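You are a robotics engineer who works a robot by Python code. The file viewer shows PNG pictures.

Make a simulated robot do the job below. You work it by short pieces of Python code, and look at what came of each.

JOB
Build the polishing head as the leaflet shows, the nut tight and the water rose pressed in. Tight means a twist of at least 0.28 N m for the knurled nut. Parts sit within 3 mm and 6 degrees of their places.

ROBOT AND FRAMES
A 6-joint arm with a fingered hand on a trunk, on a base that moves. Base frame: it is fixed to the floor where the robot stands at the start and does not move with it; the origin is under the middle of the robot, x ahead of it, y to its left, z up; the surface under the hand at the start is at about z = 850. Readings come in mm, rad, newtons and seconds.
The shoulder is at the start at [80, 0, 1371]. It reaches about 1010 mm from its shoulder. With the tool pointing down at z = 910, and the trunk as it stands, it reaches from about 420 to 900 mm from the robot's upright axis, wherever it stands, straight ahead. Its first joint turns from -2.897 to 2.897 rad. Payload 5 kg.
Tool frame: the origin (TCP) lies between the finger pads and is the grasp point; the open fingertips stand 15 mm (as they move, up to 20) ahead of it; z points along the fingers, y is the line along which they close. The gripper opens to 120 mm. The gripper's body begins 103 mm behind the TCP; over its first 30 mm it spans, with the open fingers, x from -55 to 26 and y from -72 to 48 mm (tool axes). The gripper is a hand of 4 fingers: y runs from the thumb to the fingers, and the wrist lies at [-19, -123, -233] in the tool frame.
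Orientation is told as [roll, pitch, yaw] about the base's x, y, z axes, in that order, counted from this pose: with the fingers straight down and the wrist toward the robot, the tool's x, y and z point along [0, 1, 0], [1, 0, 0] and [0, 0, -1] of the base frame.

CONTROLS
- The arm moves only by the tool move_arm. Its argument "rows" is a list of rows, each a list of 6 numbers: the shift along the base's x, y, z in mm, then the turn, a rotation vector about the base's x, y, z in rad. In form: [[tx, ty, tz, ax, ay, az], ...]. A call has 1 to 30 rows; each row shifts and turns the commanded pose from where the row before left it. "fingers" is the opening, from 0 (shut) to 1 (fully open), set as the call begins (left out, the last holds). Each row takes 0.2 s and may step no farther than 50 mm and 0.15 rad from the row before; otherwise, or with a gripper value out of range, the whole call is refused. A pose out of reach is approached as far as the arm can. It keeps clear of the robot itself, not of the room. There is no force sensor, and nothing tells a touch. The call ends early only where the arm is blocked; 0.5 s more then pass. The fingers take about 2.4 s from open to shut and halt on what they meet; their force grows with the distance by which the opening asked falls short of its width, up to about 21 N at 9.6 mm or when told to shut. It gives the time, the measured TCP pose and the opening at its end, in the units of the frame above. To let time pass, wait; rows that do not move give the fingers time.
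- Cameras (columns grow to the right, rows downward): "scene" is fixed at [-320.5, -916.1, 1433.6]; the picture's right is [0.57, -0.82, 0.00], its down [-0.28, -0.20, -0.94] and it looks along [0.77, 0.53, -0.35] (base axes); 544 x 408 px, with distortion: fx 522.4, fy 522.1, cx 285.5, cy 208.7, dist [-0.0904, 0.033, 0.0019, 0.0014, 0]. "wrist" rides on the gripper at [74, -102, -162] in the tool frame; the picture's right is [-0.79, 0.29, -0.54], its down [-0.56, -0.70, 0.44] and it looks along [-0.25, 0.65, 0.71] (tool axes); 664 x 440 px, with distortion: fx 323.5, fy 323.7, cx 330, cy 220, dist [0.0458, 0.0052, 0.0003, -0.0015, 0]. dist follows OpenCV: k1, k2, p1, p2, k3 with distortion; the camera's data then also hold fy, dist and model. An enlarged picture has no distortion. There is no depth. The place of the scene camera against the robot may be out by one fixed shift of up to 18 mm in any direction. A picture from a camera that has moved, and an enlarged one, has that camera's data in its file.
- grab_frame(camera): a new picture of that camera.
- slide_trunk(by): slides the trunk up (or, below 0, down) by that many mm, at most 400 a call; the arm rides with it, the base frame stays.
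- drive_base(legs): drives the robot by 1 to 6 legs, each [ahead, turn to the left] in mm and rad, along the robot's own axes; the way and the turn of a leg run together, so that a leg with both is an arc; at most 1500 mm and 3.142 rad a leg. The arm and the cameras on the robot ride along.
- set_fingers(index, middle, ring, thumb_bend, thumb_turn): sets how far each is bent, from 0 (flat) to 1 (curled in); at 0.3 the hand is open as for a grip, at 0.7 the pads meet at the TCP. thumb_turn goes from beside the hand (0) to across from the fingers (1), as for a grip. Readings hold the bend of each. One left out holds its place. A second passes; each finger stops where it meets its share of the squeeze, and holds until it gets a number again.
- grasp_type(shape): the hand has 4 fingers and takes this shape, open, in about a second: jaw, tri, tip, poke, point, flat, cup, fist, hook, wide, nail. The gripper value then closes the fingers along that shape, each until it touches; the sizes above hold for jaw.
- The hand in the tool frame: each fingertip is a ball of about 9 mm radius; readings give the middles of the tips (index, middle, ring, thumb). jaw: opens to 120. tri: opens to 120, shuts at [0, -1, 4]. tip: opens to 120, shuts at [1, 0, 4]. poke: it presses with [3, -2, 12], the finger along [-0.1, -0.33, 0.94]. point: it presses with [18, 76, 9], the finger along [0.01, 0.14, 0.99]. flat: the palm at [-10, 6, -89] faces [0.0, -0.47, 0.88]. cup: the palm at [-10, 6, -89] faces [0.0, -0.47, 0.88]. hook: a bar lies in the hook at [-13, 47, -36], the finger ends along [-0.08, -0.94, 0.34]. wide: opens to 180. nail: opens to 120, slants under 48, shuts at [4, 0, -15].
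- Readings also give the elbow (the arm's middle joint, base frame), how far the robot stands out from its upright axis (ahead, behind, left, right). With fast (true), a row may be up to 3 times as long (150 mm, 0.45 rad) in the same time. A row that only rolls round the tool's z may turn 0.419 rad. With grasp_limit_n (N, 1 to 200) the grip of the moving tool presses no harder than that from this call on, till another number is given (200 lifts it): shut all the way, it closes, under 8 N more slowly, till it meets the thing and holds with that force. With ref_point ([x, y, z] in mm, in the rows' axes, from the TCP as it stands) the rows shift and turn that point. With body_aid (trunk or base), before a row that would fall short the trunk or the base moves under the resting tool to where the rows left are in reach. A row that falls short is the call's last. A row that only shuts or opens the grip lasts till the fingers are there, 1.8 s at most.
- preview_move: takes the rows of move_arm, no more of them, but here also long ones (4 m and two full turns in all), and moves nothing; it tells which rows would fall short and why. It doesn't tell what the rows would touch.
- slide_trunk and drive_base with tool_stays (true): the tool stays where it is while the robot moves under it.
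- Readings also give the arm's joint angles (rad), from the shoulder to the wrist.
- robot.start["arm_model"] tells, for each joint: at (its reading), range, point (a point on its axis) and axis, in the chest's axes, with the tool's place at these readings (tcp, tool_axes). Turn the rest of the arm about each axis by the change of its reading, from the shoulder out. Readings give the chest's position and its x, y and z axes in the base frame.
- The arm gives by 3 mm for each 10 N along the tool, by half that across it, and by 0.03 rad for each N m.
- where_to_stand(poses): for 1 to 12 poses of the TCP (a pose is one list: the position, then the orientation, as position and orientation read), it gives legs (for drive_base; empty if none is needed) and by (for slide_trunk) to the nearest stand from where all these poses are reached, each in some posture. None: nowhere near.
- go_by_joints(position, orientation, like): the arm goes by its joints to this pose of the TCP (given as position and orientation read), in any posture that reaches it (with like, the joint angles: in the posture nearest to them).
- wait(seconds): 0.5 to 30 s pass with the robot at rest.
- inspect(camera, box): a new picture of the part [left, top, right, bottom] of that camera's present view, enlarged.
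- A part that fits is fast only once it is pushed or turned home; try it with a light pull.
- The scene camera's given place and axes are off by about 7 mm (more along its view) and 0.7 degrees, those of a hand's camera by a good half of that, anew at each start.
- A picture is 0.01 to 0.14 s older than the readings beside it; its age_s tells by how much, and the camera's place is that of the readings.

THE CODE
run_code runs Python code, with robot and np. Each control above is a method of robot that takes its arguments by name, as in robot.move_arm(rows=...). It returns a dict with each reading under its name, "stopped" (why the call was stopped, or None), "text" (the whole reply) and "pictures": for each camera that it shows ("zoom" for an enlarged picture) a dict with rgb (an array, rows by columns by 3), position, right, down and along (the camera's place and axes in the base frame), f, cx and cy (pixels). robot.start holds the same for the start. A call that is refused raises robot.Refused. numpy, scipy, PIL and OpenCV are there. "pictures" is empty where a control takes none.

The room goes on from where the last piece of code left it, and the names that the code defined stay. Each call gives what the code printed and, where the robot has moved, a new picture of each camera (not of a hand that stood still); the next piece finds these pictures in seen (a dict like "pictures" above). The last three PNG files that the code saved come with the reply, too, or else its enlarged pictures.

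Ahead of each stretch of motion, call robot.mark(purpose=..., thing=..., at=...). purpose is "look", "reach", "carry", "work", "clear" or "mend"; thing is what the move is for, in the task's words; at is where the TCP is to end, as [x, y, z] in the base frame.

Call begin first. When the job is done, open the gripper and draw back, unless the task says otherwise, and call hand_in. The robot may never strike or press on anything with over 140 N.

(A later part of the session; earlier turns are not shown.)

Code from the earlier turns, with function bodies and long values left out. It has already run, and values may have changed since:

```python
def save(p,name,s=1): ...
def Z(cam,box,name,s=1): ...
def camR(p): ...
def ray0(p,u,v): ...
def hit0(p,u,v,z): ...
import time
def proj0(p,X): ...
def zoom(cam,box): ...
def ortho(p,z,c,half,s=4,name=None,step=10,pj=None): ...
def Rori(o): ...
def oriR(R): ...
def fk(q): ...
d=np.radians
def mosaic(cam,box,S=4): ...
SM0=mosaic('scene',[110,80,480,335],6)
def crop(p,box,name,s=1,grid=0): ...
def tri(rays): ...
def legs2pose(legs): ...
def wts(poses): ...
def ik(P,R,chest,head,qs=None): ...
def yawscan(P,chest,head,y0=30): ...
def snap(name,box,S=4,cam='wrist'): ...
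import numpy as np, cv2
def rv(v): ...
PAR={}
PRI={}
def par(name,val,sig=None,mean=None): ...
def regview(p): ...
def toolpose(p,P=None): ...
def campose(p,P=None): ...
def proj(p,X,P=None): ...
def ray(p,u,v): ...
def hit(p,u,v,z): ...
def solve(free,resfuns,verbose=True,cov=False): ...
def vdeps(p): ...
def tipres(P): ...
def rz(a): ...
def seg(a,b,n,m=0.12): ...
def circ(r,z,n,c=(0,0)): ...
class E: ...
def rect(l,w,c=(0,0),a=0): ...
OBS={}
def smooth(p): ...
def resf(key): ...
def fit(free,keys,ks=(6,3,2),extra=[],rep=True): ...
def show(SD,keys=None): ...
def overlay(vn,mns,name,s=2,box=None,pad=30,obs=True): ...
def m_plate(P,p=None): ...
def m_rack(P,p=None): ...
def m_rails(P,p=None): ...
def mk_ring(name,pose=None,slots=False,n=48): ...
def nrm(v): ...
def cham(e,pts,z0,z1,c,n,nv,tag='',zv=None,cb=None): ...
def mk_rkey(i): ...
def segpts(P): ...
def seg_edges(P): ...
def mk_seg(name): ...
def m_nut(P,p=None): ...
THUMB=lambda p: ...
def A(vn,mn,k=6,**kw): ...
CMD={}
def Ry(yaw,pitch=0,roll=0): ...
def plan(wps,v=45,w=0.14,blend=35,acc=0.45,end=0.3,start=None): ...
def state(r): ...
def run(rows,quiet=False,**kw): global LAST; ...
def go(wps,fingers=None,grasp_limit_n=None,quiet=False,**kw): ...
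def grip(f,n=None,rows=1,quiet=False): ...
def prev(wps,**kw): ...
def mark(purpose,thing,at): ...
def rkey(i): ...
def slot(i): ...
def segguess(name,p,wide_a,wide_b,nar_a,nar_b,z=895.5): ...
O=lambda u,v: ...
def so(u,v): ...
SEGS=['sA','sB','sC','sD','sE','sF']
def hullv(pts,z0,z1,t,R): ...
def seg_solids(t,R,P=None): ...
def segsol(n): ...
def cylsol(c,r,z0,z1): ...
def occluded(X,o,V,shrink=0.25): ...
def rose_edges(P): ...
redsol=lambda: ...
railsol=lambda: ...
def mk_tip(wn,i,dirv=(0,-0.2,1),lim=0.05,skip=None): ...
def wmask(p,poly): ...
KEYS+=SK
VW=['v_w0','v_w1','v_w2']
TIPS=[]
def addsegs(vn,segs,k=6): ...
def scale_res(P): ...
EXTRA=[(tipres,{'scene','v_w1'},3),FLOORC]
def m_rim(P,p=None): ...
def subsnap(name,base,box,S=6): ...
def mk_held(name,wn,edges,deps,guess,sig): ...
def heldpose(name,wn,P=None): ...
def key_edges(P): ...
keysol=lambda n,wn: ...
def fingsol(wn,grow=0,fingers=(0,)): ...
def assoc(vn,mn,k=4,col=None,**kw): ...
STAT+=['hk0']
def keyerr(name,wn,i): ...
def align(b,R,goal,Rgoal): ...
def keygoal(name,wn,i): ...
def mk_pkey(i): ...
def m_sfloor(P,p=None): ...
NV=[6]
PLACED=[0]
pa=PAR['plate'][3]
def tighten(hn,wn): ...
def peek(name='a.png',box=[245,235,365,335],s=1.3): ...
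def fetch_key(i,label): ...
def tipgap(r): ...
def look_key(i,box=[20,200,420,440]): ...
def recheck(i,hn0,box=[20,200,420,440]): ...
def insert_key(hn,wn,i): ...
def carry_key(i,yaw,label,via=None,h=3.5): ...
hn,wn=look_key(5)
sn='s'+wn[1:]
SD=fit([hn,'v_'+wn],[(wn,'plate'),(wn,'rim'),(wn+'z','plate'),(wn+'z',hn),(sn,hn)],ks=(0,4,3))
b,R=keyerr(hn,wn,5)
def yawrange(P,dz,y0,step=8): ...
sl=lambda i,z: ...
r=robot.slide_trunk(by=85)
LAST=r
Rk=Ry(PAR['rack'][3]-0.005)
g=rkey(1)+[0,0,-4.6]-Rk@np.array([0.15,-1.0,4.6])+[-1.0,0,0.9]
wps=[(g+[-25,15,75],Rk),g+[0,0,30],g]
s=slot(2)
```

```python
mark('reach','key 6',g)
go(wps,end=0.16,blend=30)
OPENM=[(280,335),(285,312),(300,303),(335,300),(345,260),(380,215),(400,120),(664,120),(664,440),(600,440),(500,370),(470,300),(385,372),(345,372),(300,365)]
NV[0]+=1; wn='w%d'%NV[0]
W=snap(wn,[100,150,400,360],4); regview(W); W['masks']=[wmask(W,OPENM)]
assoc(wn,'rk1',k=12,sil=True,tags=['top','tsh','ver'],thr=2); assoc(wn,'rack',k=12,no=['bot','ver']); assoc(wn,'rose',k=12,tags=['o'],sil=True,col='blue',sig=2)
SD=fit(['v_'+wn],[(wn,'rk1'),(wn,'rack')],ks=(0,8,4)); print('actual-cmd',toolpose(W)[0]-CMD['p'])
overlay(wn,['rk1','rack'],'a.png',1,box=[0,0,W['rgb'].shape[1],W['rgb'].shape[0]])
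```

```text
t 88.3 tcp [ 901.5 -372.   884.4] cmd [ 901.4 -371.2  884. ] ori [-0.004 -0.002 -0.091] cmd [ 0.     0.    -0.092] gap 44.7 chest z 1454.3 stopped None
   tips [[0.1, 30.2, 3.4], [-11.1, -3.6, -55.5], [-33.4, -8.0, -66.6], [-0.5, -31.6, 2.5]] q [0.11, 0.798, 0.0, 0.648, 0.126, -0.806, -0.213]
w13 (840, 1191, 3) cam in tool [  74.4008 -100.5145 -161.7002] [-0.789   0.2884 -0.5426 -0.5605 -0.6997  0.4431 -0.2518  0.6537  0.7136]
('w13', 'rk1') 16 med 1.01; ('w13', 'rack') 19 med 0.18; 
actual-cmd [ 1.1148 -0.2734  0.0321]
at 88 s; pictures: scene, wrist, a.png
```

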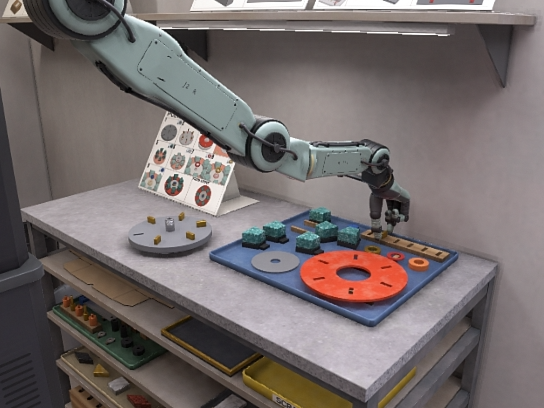

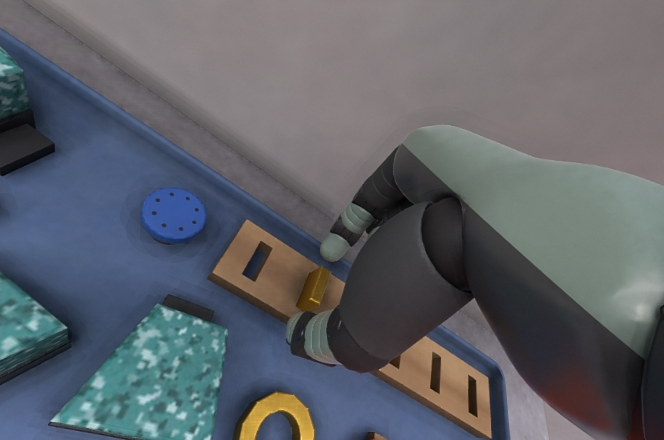

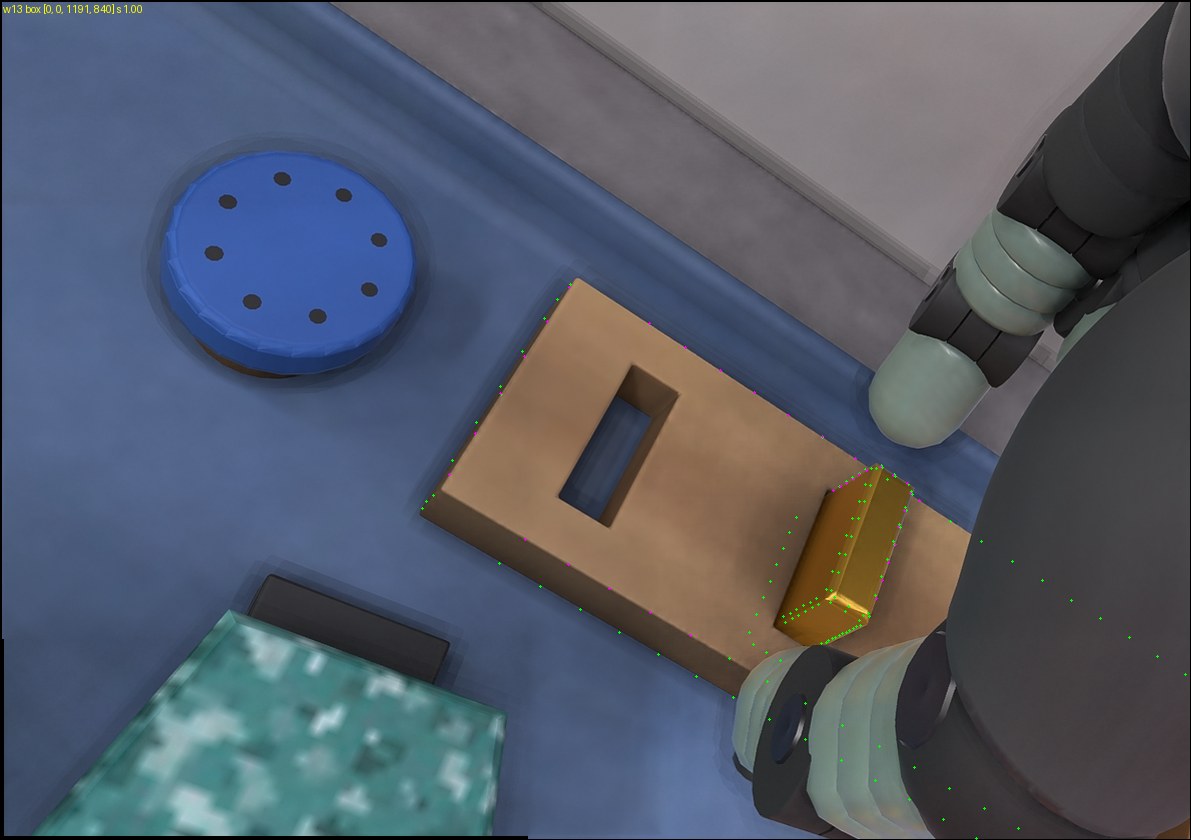

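```python
r=grip(0,14)
assert 36<tipgap(r)<41.5
i=2; s=slot(i); Rs=Ry(pa-np.pi/3-0.03); t=np.array(LAST['fingertips']); tgt=s+[0,0,27+3.5]-Rs@[0.4,(t[0,1]+t[3,1])/2,0]-[0.5,0.5,0]
mark('carry','key 6',tgt); p0=CMD['p'].copy()
rows=plan([p0+[0,0,22]],v=12,acc=0.4,end=1)
rows+=plan([p0+[-10,10,75],(tgt+[8,-10,52],Ry(pa-np.pi/3+0.13)),(tgt+[0,0,18],Rs),tgt],start=(p0+[0,0,22],CMD['R']),end=0.1)
print(len(rows),robot.preview_move(rows=rows[:30])['text'].split('\n')[0])
r=run(rows)
hn,wn=look_key(2,[175,95,410,360])
```

```text
t 90.0 tcp [ 901.3 -371.8  884.1] cmd [ 901.4 -371.2  884. ] ori [-0.004 -0.002 -0.091] cmd [ 0.     0.    -0.092] gap 24.6 chest z 1454.2 stopped None
   tips [[1.1, 18.3, 4.7], [-11.2, -3.6, -57.9], [-33.4, -8.2, -68.4], [0.2, -21.0, 3.3]] q [0.11, 0.796, 0.0, 0.649, 0.124, -0.806, -0.211]
25 every row is in reach
t 95.4 tcp [507.  152.7 910.3] cmd [506.8 151.  910. ] ori [ 0.     0.002 -0.636] cmd [ 0.     0.    -0.642] gap 23.1 chest z 1454.2 stopped None
   tips [[2.0, 19.5, 5.1], [-11.2, -3.6, -69.6], [-33.4, -6.2, -78.0], [0.2, -19.9, 2.7]] q [-1.178, 0.311, 0.0, 1.562, -0.675, -1.874, 1.47]
w14 (1058, 937, 3) cam in tool [  74.4548 -100.6691 -162.299 ] [-0.7889  0.2886 -0.5426 -0.5603 -0.7005  0.442  -0.2525  0.6527  0.7143]
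('w14', 'plate') 4 med 0.40; ('w14', 'rim') 36 med 0.48; 
  v_w14 [-0.1639 -0.1986 -0.5879  0.0001  0.0001  0.    ] +- [0.106 0.104 0.173 0.    0.    0.   ]
('w14z', 'hk_w14') 23 med 0.40; ('s14', 'hk_w14') 36 med 0.44; 
  hk_w14 [-0.3165  1.0615 -0.8138  0.0529 -0.0049  0.0038] +- [0.113 0.049 0.052 0.004 0.002 0.006]
key bottom in slot axes [-0.6441 -1.2655  2.7823] angles deg [-0.2627  0.3392  1.6783]
actual-cmd [ 0.7388  1.2667 -0.0806] [0.     0.0018 0.0064]
at 95 s; pictures: scene, wrist, a.png, b.png
```

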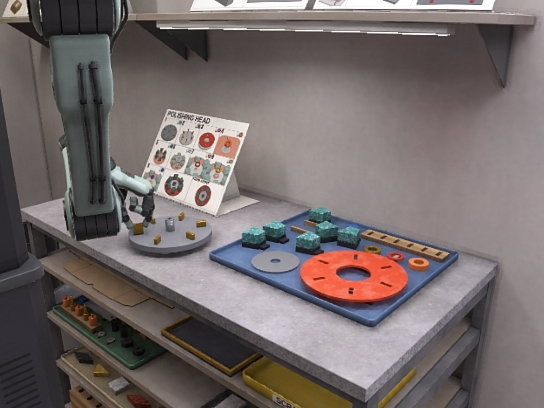

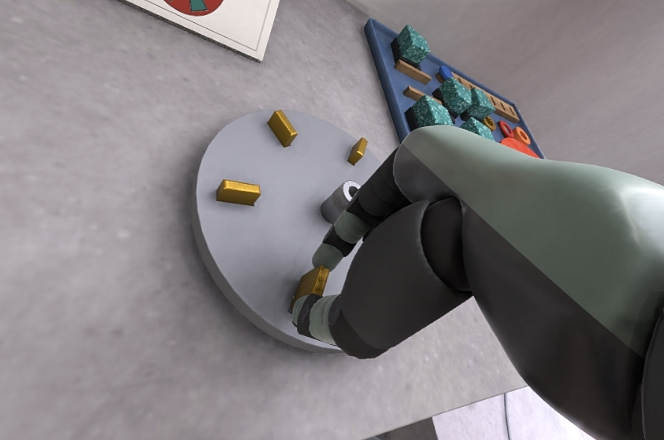

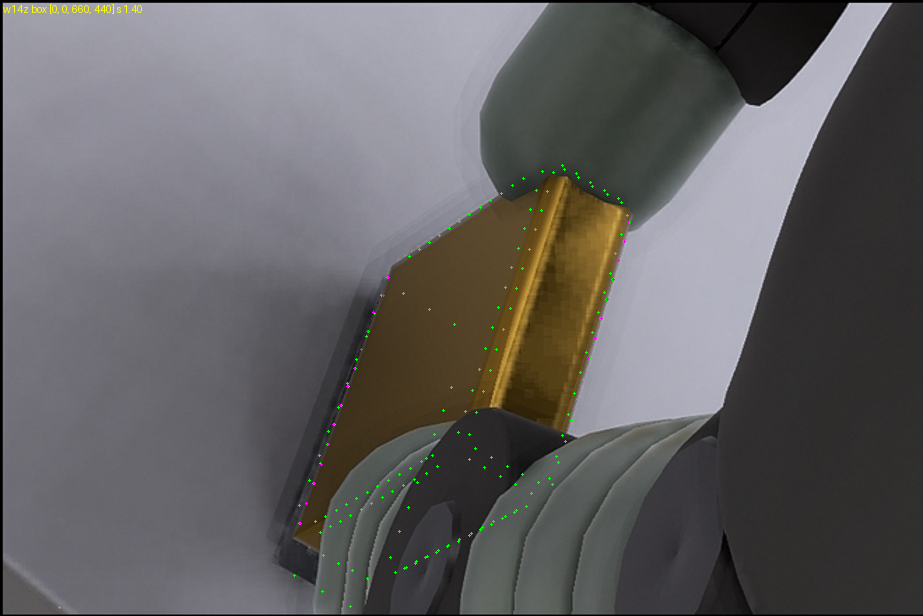

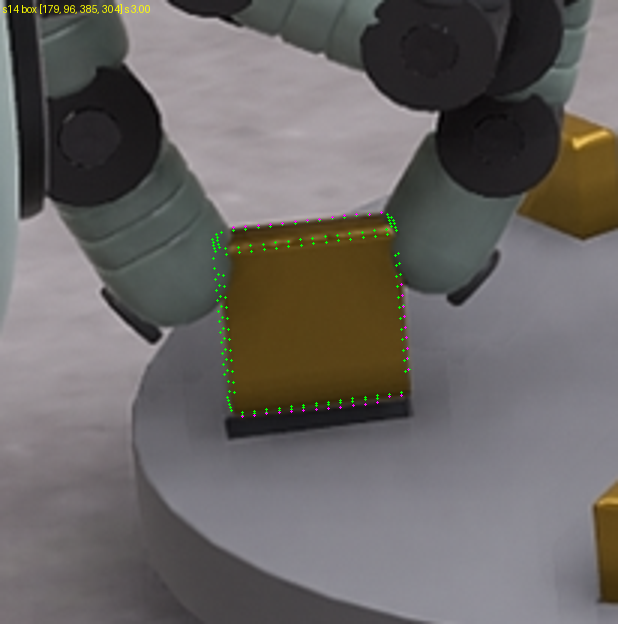

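```python
g,Rg=keygoal(hn,wn,2)
g=g+[0.2,0.3,0]
r=go([(g+[0,0,1.7],Rg)],v=1.5,acc=0.7,end=0.5,w=0.02)
hn,wn,e=recheck(2,hn,[175,95,410,360])
if e<1.0: insert_key(hn,wn,2)
```

```text
key bottom in slot axes [-0.6441 -1.2655  2.7823] angles deg [-0.2627  0.3392  1.6783]
t 96.0 tcp [505.9 151.4 909.6] cmd [505.5 150.7 908.9] ori [ 0.005 -0.009 -0.663] cmd [ 0.005 -0.006 -0.672] gap 23.2 chest z 1454.2 stopped None
   tips [[2.0, 19.5, 5.1], [-11.2, -3.6, -69.6], [-33.0, -5.0, -78.0], [0.5, -20.1, 3.6]] q [-1.185, 0.311, 0.0, 1.555, -0.688, -1.885, 1.499]
w15 (1058, 937, 3) cam in tool [  74.2209 -100.1585 -161.4389] [-0.79    0.288  -0.5412 -0.5594 -0.6999  0.4441 -0.2509  0.6536  0.714 ]
('w15', 'plate') 5 med 0.26; ('w15', 'rim') 37 med 0.74; 
('w15z', 'hk_w15') 23 med 0.46; 
  hk_w15 [-0.2965  1.2673 -0.8534  0.0266 -0.0012  0.0004] +- [0.242 0.156 0.331 0.004 0.003 0.008]
key bottom in slot axes [-0.6815 -0.1175  2.0857] angles deg [ 0.3253 -0.5822 -1.366 ]
actual-cmd [0.7461 0.5393 0.347 ] [ 0.0023 -0.0047  0.0089]
key bottom in slot axes [-0.6815 -0.1175  2.0857] angles deg [ 0.3253 -0.5822 -1.366 ]
t 97.5 tcp [505.7 150.  897.7] cmd [505.2 150.9 896.5] ori [ 0.001  0.002 -0.643] cmd [-0.001  0.004 -0.648] gap 23.3 chest z 1454.2 stopped None
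   tips [[2.0, 19.5, 5.1], [-11.2, -3.6, -69.6], [-33.0, -5.0, -78.0], [0.5, -20.1, 3.6]] q [-1.182, 0.302, 0.0, 1.534, -0.668, -1.852, 1.501]
at 98 s; pictures: scene, wrist, b.png, a.png
```

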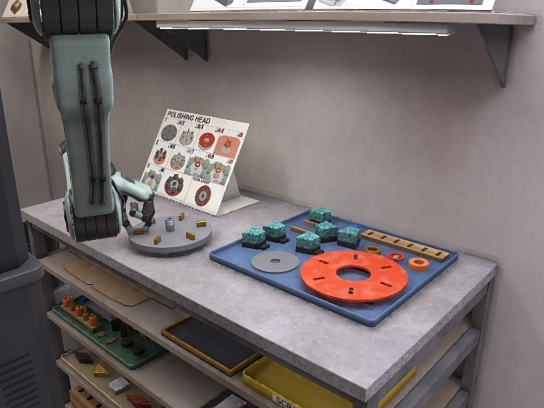

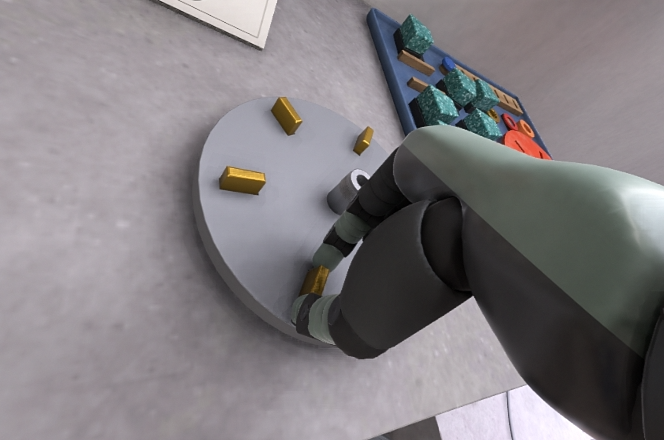

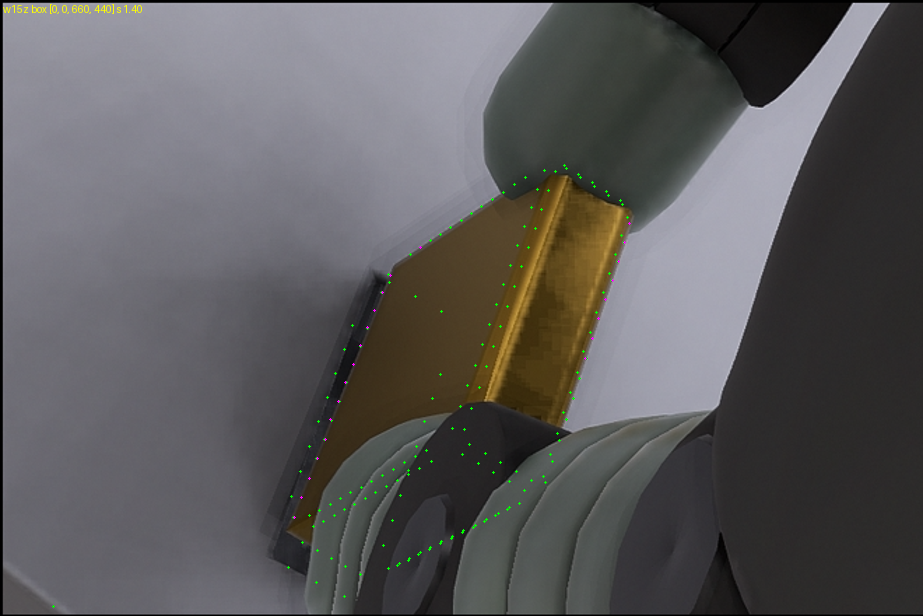

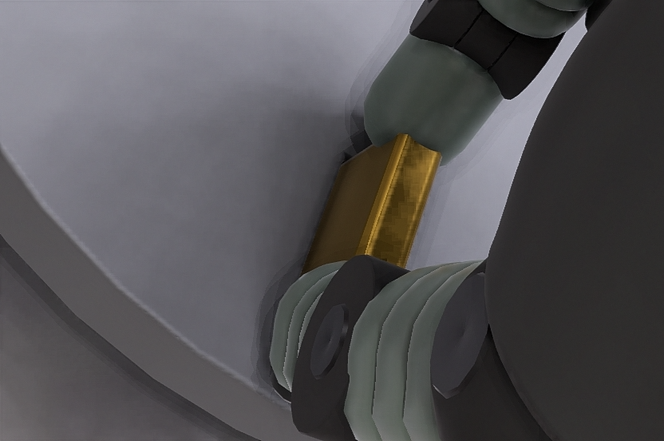

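```python
PLACED.append(2)
crop(SM0,[1130,1000,1830,1500],'a.png',2.1,50)
ortho(SM0,869,[640,-400],(160,190),3,'b.png',20,pj=proj)
assoc('s0','red',k=3,tags=['otop','itop','slot','obot'],thr=2); SD=fit(['red_d'],[('s0','red')],ks=(0,2)); show(SD)
assoc('s0','grey',k=3,tags=['otop','itop','obot'],thr=2); SD=fit(['grey_d'],[('s0','grey')],ks=(0,2)); show(SD)
assoc('s0','orange',k=3,tags=['otop','itop','obot'],thr=2); SD=fit(['orange_d'],[('s0','orange')],ks=(0,4,2)); show(SD)
assoc('s0','washer',k=3,tags=['otop','itop','obot'],thr=2); SD=fit(['washer_d'],[('s0','washer')],ks=(0,2)); show(SD)
```

```text
('s0', 'red') 272 med 0.09; 
  red_d [121.4264  40.0732   5.8254  85.3769  27.6868   9.5408] +- [0.032 0.047 0.051 0.049 0.099 0.055]
('s0', 'grey') 94 med 0.04; 
  grey_d [58.9765 12.6352  4.9846] +- [0.043 0.064 0.065]
('s0', 'orange') 94 med 0.04; 
  orange_d [23.9543 12.6214 13.7448] +- [0.043 0.063 0.063]
('s0', 'washer') 95 med 0.08; 
  washer_d [21.9298 12.5815  2.953 ] +- [0.045 0.066 0.067]
at 98 s; pictures: a.png, b.png
```

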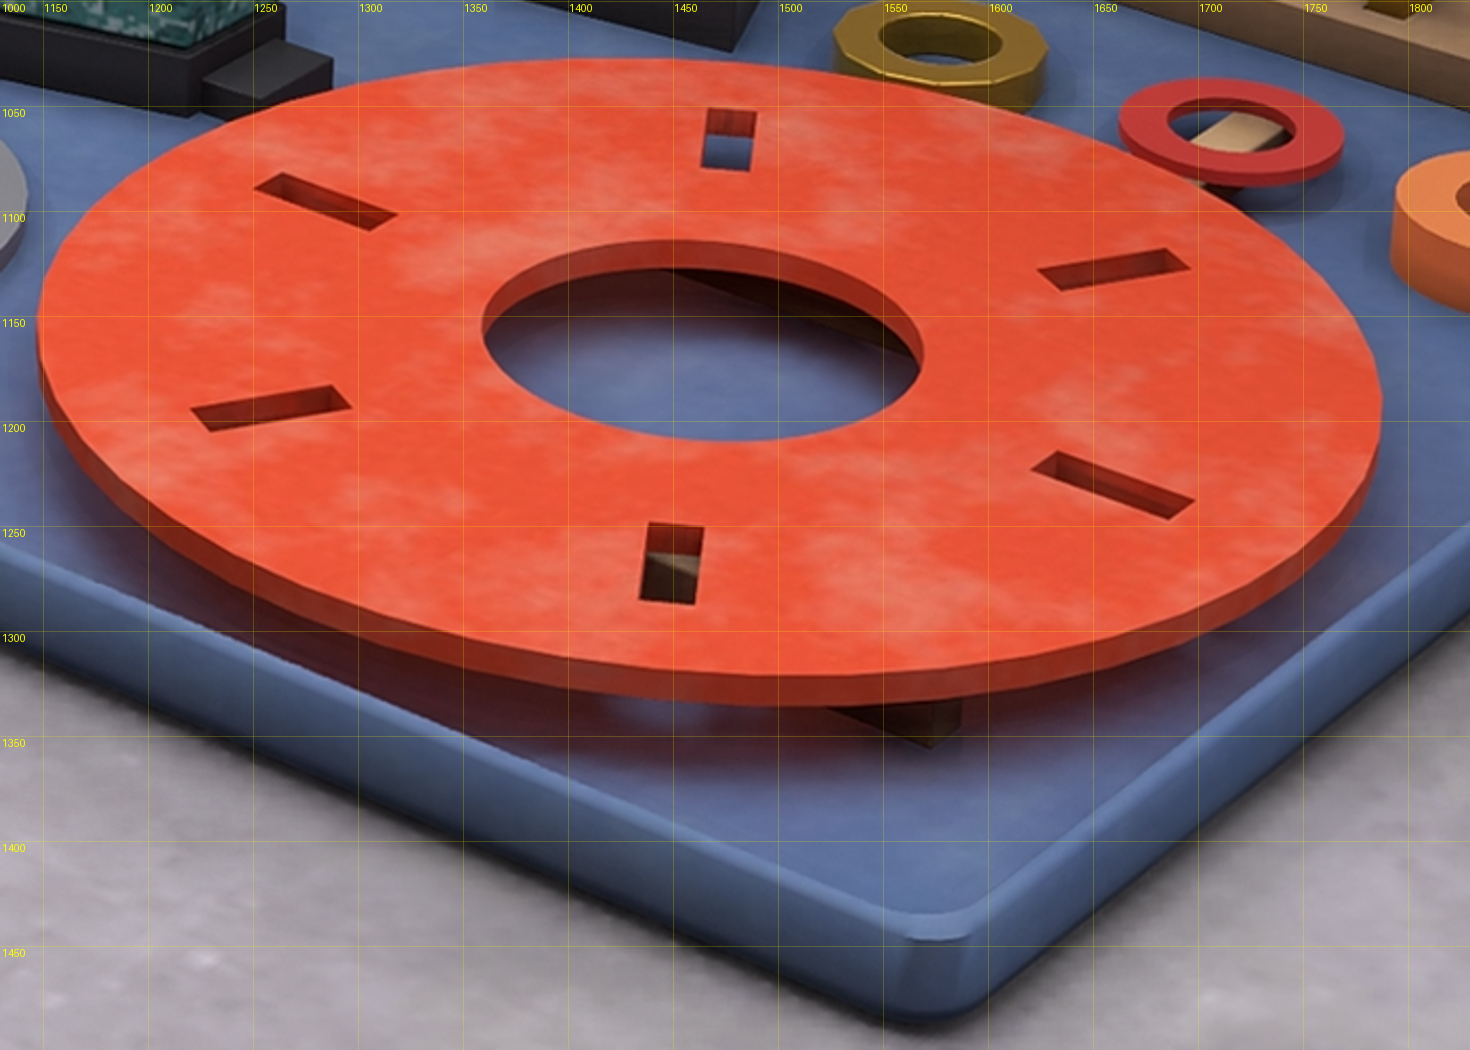

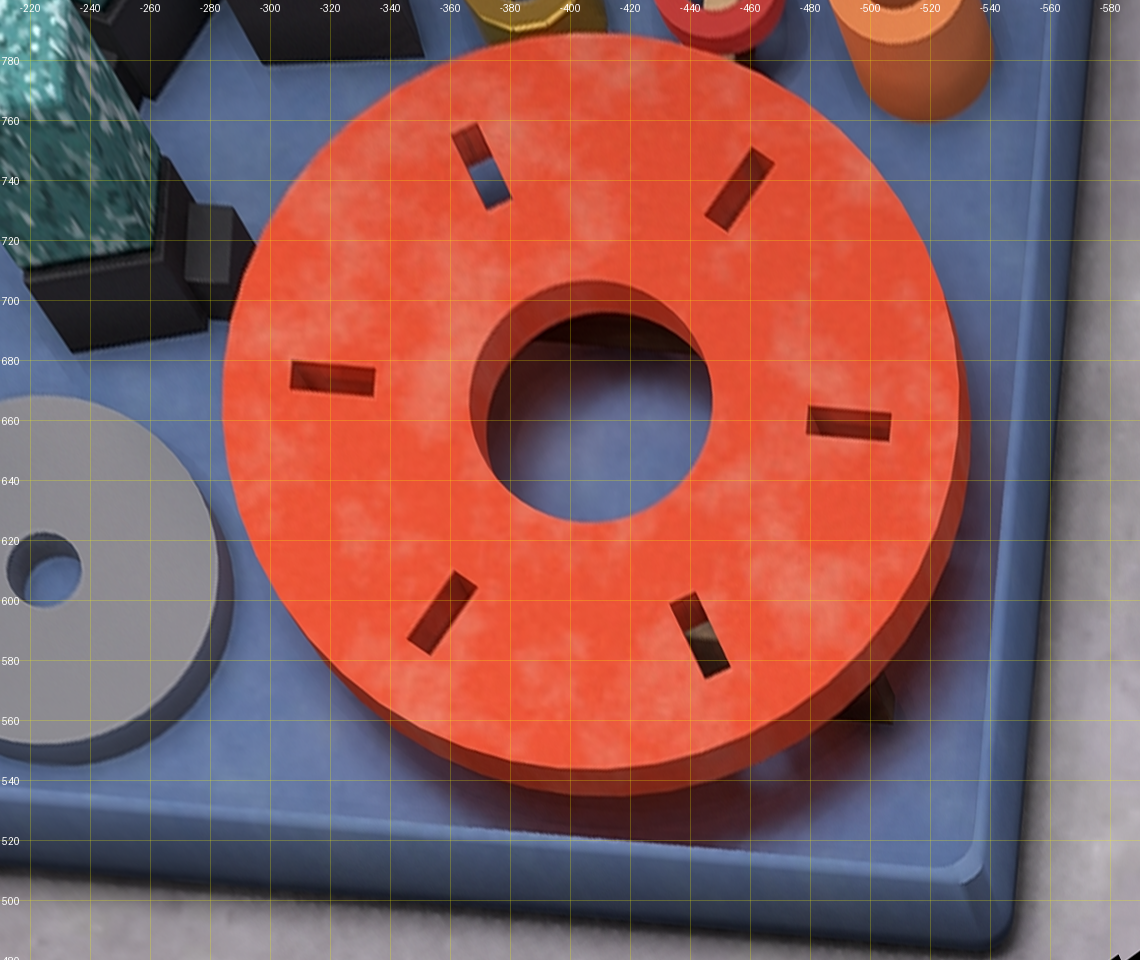

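```python
mark('clear','key 6',CMD['p']); r=grip(43/120,quiet=True)
yawR=d(-45); Rr=Ry(yawR); u=np.array([np.cos(yawR),np.sin(yawR),0])
gR=PAR['red'][:3]-80.4*u+[0,0,-3+4.5]
p0=CMD['p'].copy(); tgt=gR+[0,0,55]
wps=[p0+[0,0,20],(p0+[5,-15,58],Ry(d(-29))),(tgt+[-5,40,25],Rr),tgt]
print(prev(wps).split('\n')[0])
mark('reach','red disc',tgt)
r=go(wps,blend=25)
r=robot.grasp_type(shape='tri'); LAST=r; state(r)
S16=snap('s16',[124,195,216,265],6,'scene'); regview(S16)
ks=[]
for i in range(6): assoc('s16','pk%d'%i,k=4,sil=True,col='brass',tags=['top','tsh','ver']); ks.append(('s16','pk%d'%i)); PRI['pk%d'%i][1][:]=[.3,.3,3,.02,.02,.02]
SD=fit(['pk%d'%i for i in range(6)],ks,ks=(0,3,2)); show(SD)
overlay('s16',['pk%d'%i for i in range(6)]+['plate'],'a.png',2.4)
```

```text
every row is in reach
t 102.7 tcp [ 599.2 -356.1  933.1] cmd [ 599.4 -355.2  931.3] ori [-0.004  0.001 -0.779] cmd [ 0.     0.    -0.785] gap 43.2 chest z 1454.2 stopped None
   tips [[-0.3, 31.0, 5.3], [-11.6, -4.8, -55.3], [-32.6, -7.9, -65.1], [0.5, -31.3, 2.4]] q [0.042, -0.007, 0.0, 2.044, -0.351, -1.491, 0.531]
t 103.6 tcp [ 599.1 -355.7  933.2] cmd [ 599.4 -355.2  931.3] ori [-0.004 -0.001 -0.779] cmd [ 0.     0.    -0.785] gap 110.9 chest z 1454.2 stopped None
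   tips [[10.1, 67.3, 4.1], [-11.4, 60.9, 4.2], [-32.6, -7.9, -65.1], [0.0, -69.4, 3.9]] q [0.038, -0.007, 0.0, 2.044, -0.354, -1.489, 0.532]

  pk0 [ 0.  0. 16.  0.  0.  0.] +- [0.3  0.3  3.   0.02 0.02 0.02]
  pk1 [ 0.  0. 16.  0.  0.  0.] +- [0.3  0.3  3.   0.02 0.02 0.02]
  pk2 [ 0.  0. 16.  0.  0.  0.] +- [0.3  0.3  3.   0.02 0.02 0.02]
  pk3 [ 0.  0. 16.  0.  0.  0.] +- [0.3  0.3  3.   0.02 0.02 0.02]
  pk4 [ 0.  0. 16.  0.  0.  0.] +- [0.3  0.3  3.   0.02 0.02 0.02]
  pk5 [ 0.  0. 16.  0.  0.  0.] +- [0.3  0.3  3.   0.02 0.02 0.02]
at 104 s; pictures: scene, wrist, a.png
```

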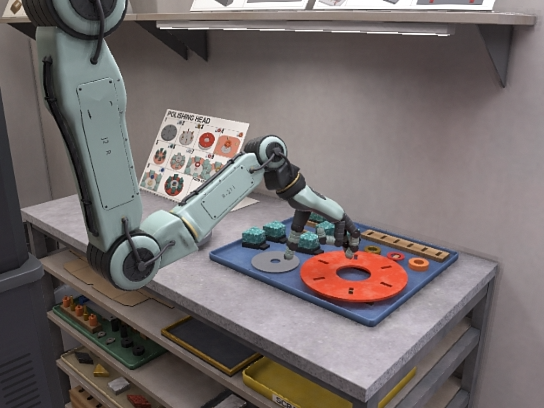

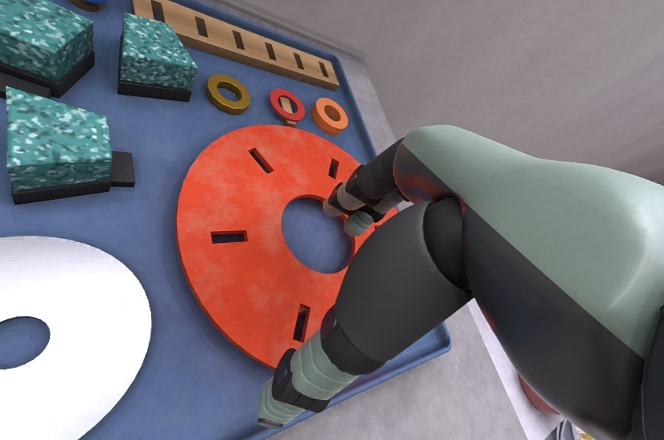

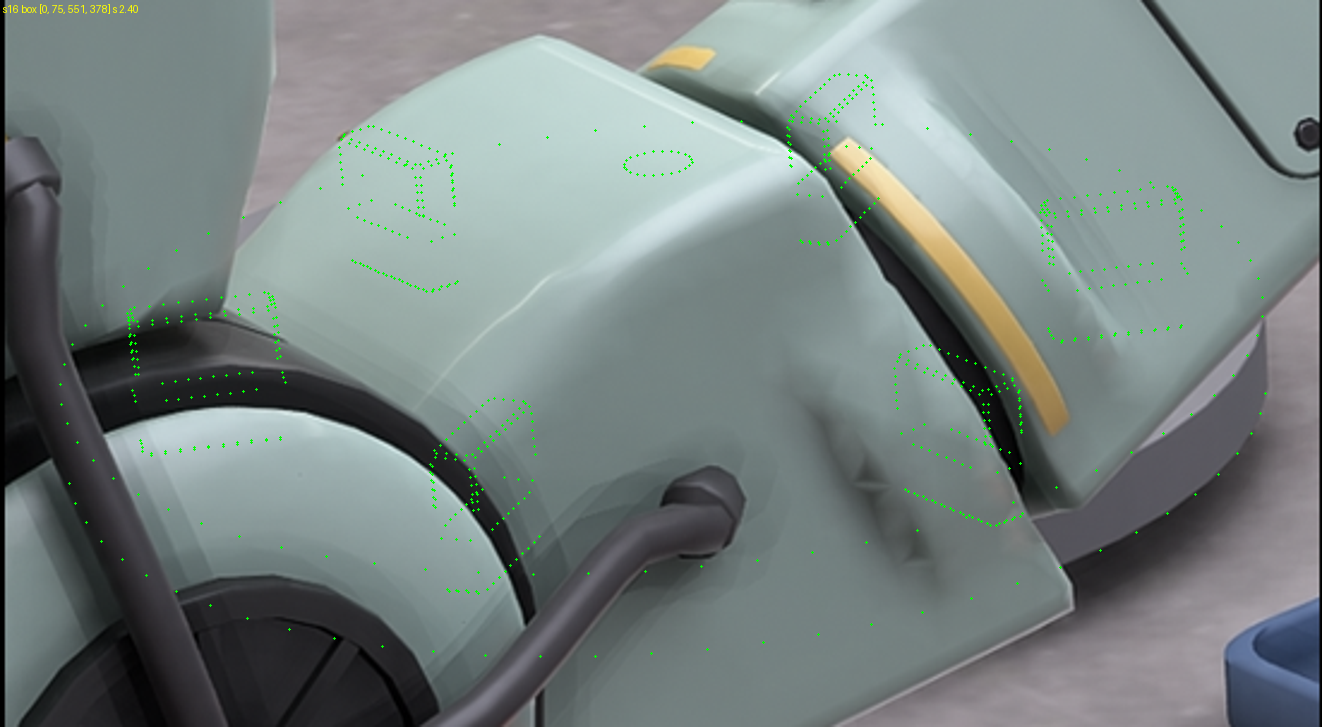

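```python
W=snap('w16',[0,0,420,440],4); regview(W); W['masks']=[THUMB(W)]; VW.append('v_w16')
A('w16','red',k=10,tags=['otop','itop','slot']); A('w16','grey',k=14,tags=['otop','itop']); A('w16','orange',k=8,tags=['otop','itop']); A('w16','washer',k=8,tags=['otop','itop'])
SD=fit(['v_w16'],[('w16','red'),('w16','orange'),('w16','washer')],ks=(0,6,3))
SD=fit(['grey'],[('w16','grey'),('s0','grey')],ks=(0,8,4))
A('w16','nut',k=4,sil=True); addsegs('w16',['sC','sD','sE'],k=4)
KEYS[:]=[k for k in KEYS if k in OBS and not k[1].startswith('pk')]
t=time.time()
SD=fit(STAT+VW+TIPS+['tip_r'],KEYS,ks=(0,),extra=EXTRA,rep=False); show(SD,['scene','he','plate','plate_d','post_d','rack','floor','key_d','red','red_d','grey','grey_d','orange','washer','nut','nut_d','rose','seg_d']+SEGS+VW); print(time.time()-t)
overlay('w16',['red','grey','orange','washer','nut','sC','sD','sE'],'a.png',1)
print(toolpose(W)[0]-CMD['p'])
```

```text
w16 (1745, 1650, 3) cam in tool [  73.4679 -100.2711 -161.2955] [-0.7909  0.2868 -0.5406 -0.5574 -0.7023  0.4428 -0.2527  0.6515  0.7153]
('w16', 'red') 47 med 1.32; ('w16', 'orange') 72 med 0.16; ('w16', 'washer') 72 med 0.16; 
('w16', 'grey') 38 med 0.33; ('s0', 'grey') 94 med 0.19; 
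  scene [ 16.8684  13.9705 -12.1216  -0.0042  -0.0049   0.014 ] +- [1.07  1.071 0.509 0.    0.    0.001]
  he [-3.296  -4.015  -5.7146 -0.0027  0.0009  0.001 ] +- [0.177 0.179 0.226 0.    0.    0.001]
  plate [575.9966 103.5183 879.5335   0.4363] +- [0.236 0.236 0.282 0.001]
  plate_d [111.6112  85.0551  27.121    9.0144  16.    ] +- [   0.099    0.076    0.04     0.02  1000.   ]
  post_d [34.1284  6.3727] +- [0.072 0.038]
  rack [ 896.6108 -430.7752  867.4057   -0.0867] +- [0.443 0.444 0.294 0.001]
  floor [856.0238] +- [0.29]
  key_d [26.0174  8.2249 27.2783  0.4227] +- [0.091 0.113 0.093 0.138]
  red [ 656.4311 -412.3484  875.0525    0.4376] +- [0.383 0.387 0.29  0.001]
  red_d [121.4639  40.0773   5.7997  85.3897  27.6863   9.56  ] +- [0.099 0.053 0.053 0.08  0.089 0.051]
  grey [ 624.3324 -214.5467  860.7424    0.    ] +- [0.274 0.277 0.292 0.   ]
  grey_d [58.8803 12.7064  4.9295] +- [0.053 0.021 0.064]
  orange [ 809.4678 -508.5967  869.4748    0.    ] +- [0.465 0.469 0.294 0.   ]
  washer [ 814.9321 -445.8564  866.6745    0.    ] +- [0.427 0.429 0.293 0.   ]
  nut [ 820.5477 -379.0354  865.2688   -0.0853] +- [0.388 0.389 0.291 0.006]
  nut_d [22.1204 12.538   9.7414] +- [0.034 0.03  0.086]
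  rose [ 904.9601 -275.9799  875.5114    0.6991] +- [0.366 0.364 0.289 0.002]
  seg_d [44.2247 53.8202 32.3906 41.232  13.0095  0.7709 14.9902 25.7917  7.4523] +- [0.054 0.081 0.081 0.063 0.1   0.026 0.044 0.058 0.067]
  sA [ 675.6182 -110.3234    1.5995] +- [0.237 0.244 0.003]
  sB [ 741.738  -128.3336    1.4754] +- [0.252 0.253 0.002]
  sC [ 731.9653 -242.9502    1.5031] +- [0.294 0.295 0.002]
  sD [ 819.234  -238.4153   -0.3457] +- [0.315 0.314 0.001]
  sE [ 828.6767 -309.8015   -3.0944] +- [0.352 0.353 0.002]
  sF [ 910.65   -168.5845    1.3571] +- [0.332 0.328 0.002]
  v_w0 [-0.3174  0.375   0.2734  0.0001  0.0001 -0.0003] +- [0.252 0.239 0.271 0.    0.    0.   ]
  v_w1 [ 0.6184  0.0382  0.4756  0.0003 -0.0001  0.0003] +- [0.269 0.259 0.256 0.    0.    0.   ]
  v_w2 [ 0.4453  0.0256 -0.1862  0.0005  0.0001  0.    ] +- [0.377 0.377 0.215 0.    0.    0.   ]
  v_w4 [ 0.4189 -0.3517 -0.2384  0.     -0.      0.0004] +- [0.234 0.23  0.213 0.    0.    0.   ]
  v_w7 [ 0.099  -0.6251  0.0552 -0.     -0.     -0.0002] +- [0.292 0.29  0.226 0.    0.    0.   ]
  v_w9 [-0.0019  0.365   0.0887  0.      0.     -0.0001] +- [0.27  0.237 0.252 0.    0.    0.   ]
  v_w10 [ 0.0275  0.1791  0.4113  0.0002  0.0001 -0.0005] +- [0.251 0.277 0.233 0.    0.    0.   ]
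  v_w12 [-0.4423  0.2514  0.1952  0.      0.0001 -0.0001] +- [0.237 0.249 0.283 0.    0.    0.   ]
  v_w14 [-0.1339 -0.422  -0.4163  0.0001  0.0001  0.    ] +- [0.271 0.284 0.255 0.    0.    0.   ]
  v_w16 [-0.7557  0.1296 -0.7292 -0.0009  0.0006  0.0005] +- [0.353 0.345 0.22  0.    0.    0.   ]
19.108792066574097
[-0.6847 -1.0867  0.6935]
at 104 s; pictures: a.png
```

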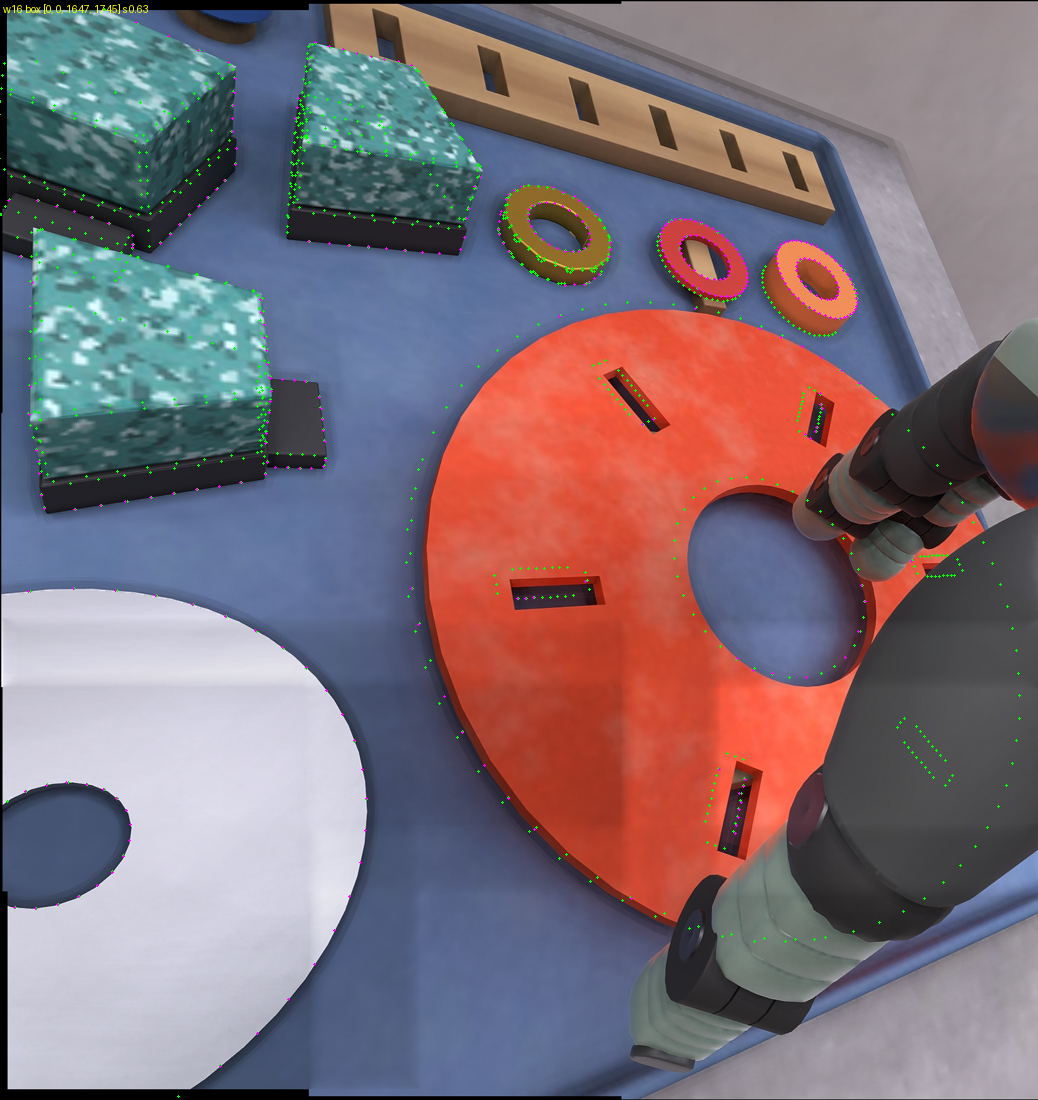

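```python
X,e=tri([ray(W,557/0.6304,593/0.6304),ray(SM0,1284.8,1095.7)]); print(X,e)
o,_=campose(SM0); k=(X[2]-o[2])/(PAR['red'][2]-o[2]); PAR['red'][:3]=o+(PAR['red'][:3]-o)*k; PAR['red_d']*=k; PRI['red_d'][0][:]=PAR['red_d']
for vn in ('w1','w16'): A(vn,'red',k=5,tags=['otop','itop','slot'])
SD=fit(['red','red_d'],[('s0','red'),('w1','red'),('w16','red')],ks=(0,4,3)); show(SD)
SD=fit(STAT+VW+TIPS+['tip_r'],KEYS,ks=(0,),extra=EXTRA,rep=False); show(SD,['scene','he','plate','plate_d','floor','red','red_d','grey','orange','washer','nut','rose','v_w16'])
overlay('w16',['red'],'a.png',1)
print(toolpose(W)[0]-CMD['p'])
```

```text
[ 659.2997 -329.7475  877.2783] [np.float64(0.31299895224598023), np.float64(0.3129989522461072)]
('s0', 'red') 272 med 0.11; ('w1', 'red') 23 med 0.26; ('w16', 'red') 140 med 0.23; 
  red [ 651.9065 -414.6272  877.5953    0.4371] +- [0.017 0.014 0.016 0.   ]
  red_d [120.8112  39.9456   5.813   84.9823  27.5421   9.5907] +- [0.017 0.024 0.049 0.024 0.046 0.029]
  scene [ 17.0632  13.739  -12.033   -0.0042  -0.0048   0.0142] +- [1.066 1.065 0.504 0.    0.    0.001]
  he [-3.1976 -3.9208 -5.7462 -0.0022  0.0004  0.001 ] +- [0.175 0.178 0.225 0.    0.    0.001]
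  plate [575.982  103.5048 879.5053   0.4364] +- [0.236 0.236 0.282 0.001]
  plate_d [111.6128  85.0636  27.1167   9.0169  16.    ] +- [   0.099    0.076    0.04     0.02  1000.   ]
  floor [856.0131] +- [0.29]
  red [ 651.8696 -414.7525  877.6537    0.4374] +- [0.383 0.387 0.288 0.001]
  red_d [120.8148  39.9394   5.8145  84.9919  27.5668   9.5941] +- [0.097 0.04  0.051 0.071 0.05  0.029]
  grey [ 624.2779 -214.6061  860.758     0.    ] +- [0.272 0.277 0.292 0.   ]
  orange [ 809.4135 -508.6557  869.499     0.    ] +- [0.465 0.468 0.293 0.   ]
  washer [ 814.8776 -445.91    866.6845    0.    ] +- [0.426 0.428 0.292 0.   ]
  nut [ 820.4865 -379.0851  865.2704   -0.085 ] +- [0.388 0.389 0.291 0.006]
  rose [ 904.8991 -276.005   875.4849    0.6992] +- [0.365 0.364 0.288 0.002]
  v_w16 [-0.7629  0.0886 -0.4356 -0.001   0.0013  0.0007] +- [0.353 0.344 0.215 0.    0.    0.   ]
[-0.6919 -1.1278  0.9871]
at 104 s; pictures: a.png
```

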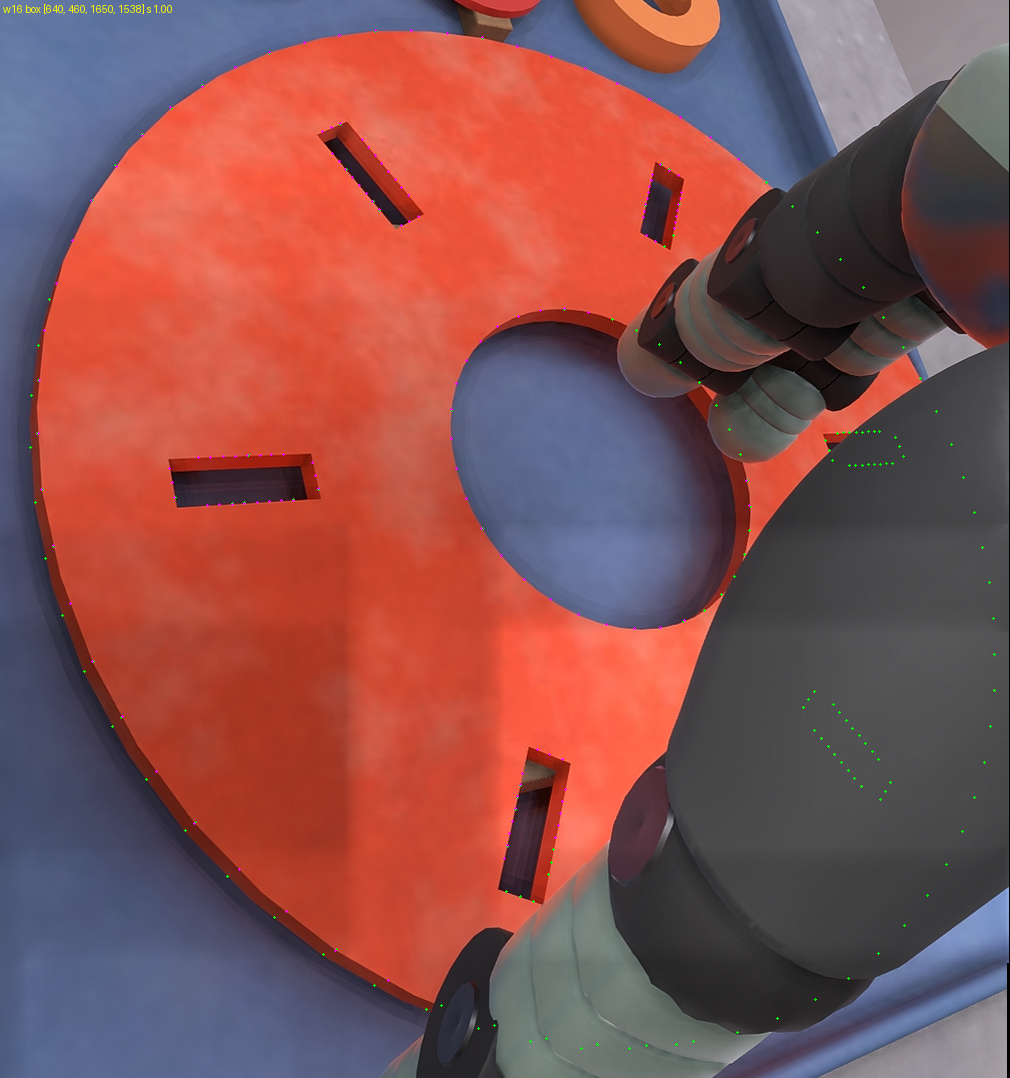

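```python
gR=PAR['red'][:3]-80.0*u+[0,0,-2.9+4.2]-[-0.4,-0.7,0.7]+Rr@[0.3,0.8,0]
mark('reach','red disc',gR)
r=go([gR+[0,0,25],gR],fingers=98/120,v=16,end=0.25,blend=12)
peek('a.png',[220,150,420,420],1.4); Z('scene',[275,235,365,303],'b.png',2)
```

```text
t 105.2 tcp [ 596.9 -358.4  877.9] cmd [ 596.5 -357.8  878.3] ori [-0.005 -0.001 -0.779] cmd [ 0.     0.    -0.785] gap 97.9 chest z 1454.2 stopped None
   tips [[10.8, 58.3, 4.4], [-11.3, 57.8, 5.0], [-32.6, -7.9, -65.1], [0.0, -58.9, 4.3]] q [0.045, -0.047, 0.0, 1.92, -0.36, -1.335, 0.585]
at 105 s; pictures: scene, wrist, a.png, b.png
```

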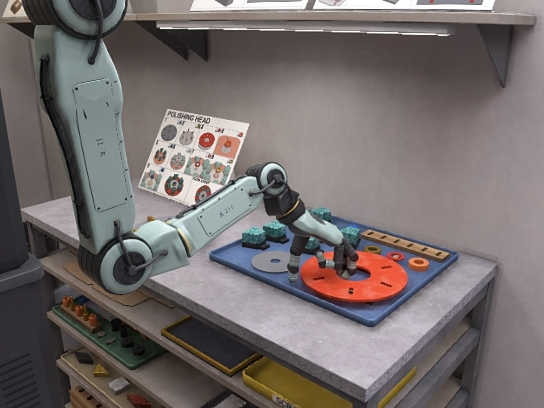

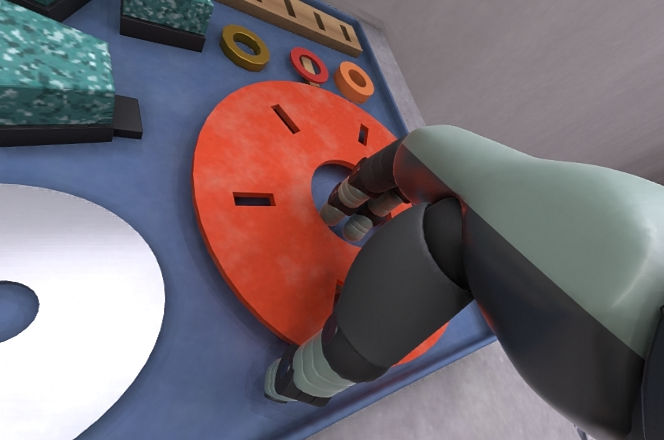

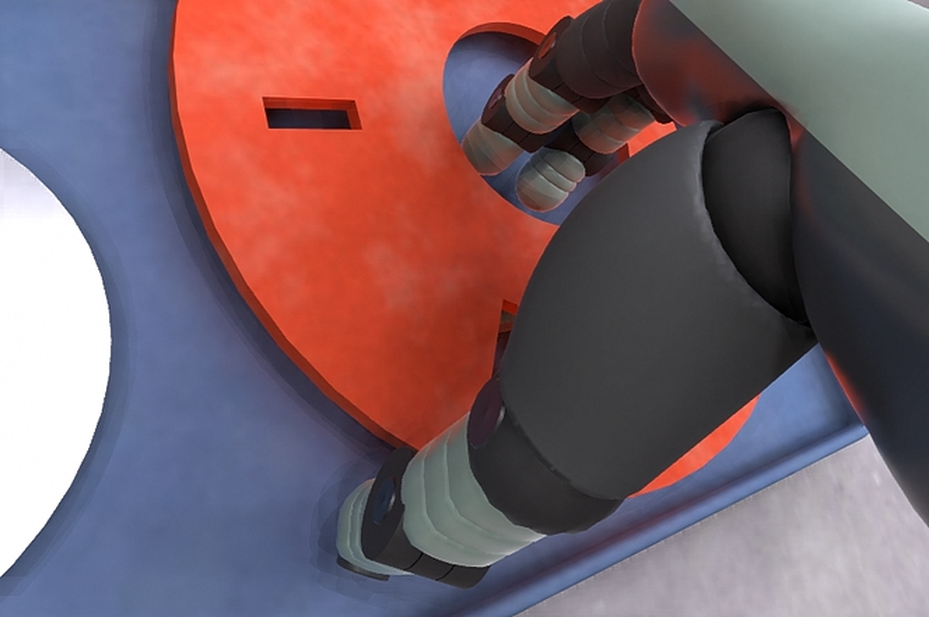

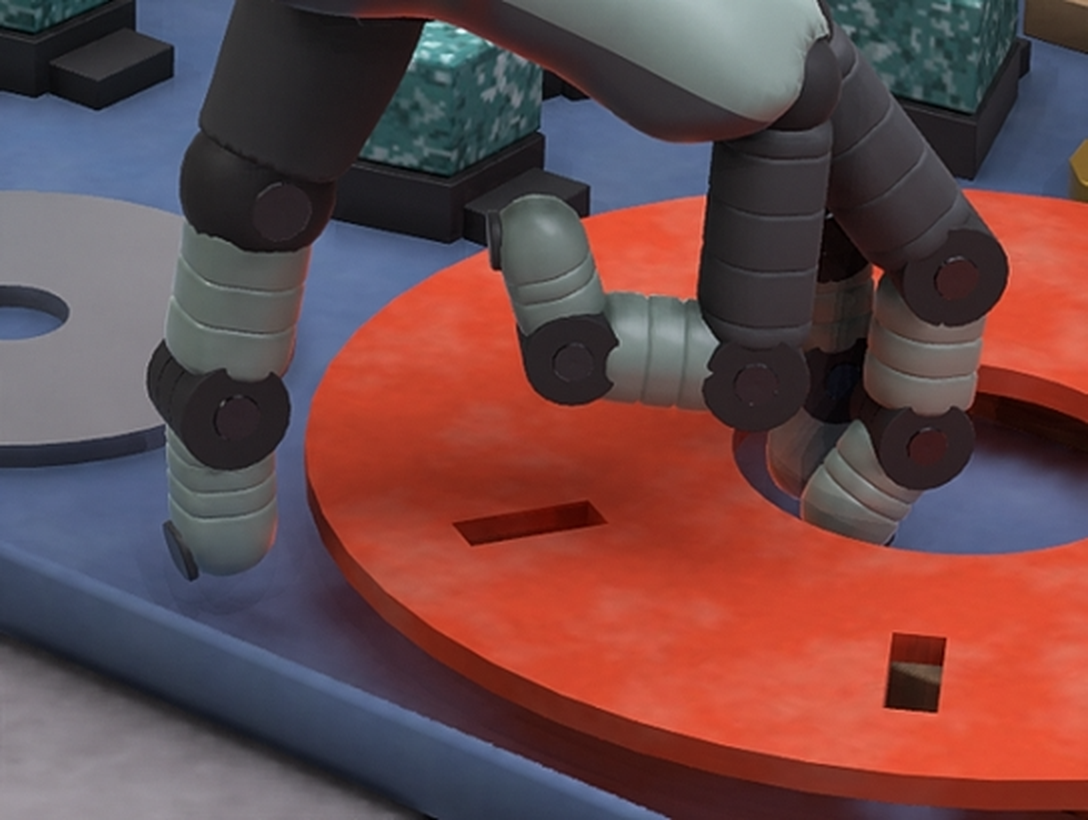

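```python
gR=PAR['red'][:3]+79.6*u+[0,0,-2.9+4.6]-[0.2,-0.7,0.0]+Rr@[0.2,0.4,0]
mark('mend','red disc',gR); p0=CMD['p'].copy()
r=go([p0+[0,0,32],gR+[0,0,32],gR],v=35,end=0.15,blend=16)
peek('a.png',[220,150,420,420],1.4); Z('scene',[320,235,410,303],'b.png',2)
```

```text
t 107.6 tcp [ 709.5 -470.6  879. ] cmd [ 708.4 -470.5  879.4] ori [-0.005 -0.001 -0.779] cmd [ 0.     0.    -0.785] gap 97.9 chest z 1454.2 stopped None
   tips [[10.8, 58.3, 4.4], [-11.3, 57.8, 5.0], [-32.6, -7.9, -65.1], [0.0, -58.9, 4.3]] q [0.23, 0.293, 0.0, 1.496, -0.267, -1.199, 0.435]
at 108 s; pictures: scene, wrist, a.png, b.png
```

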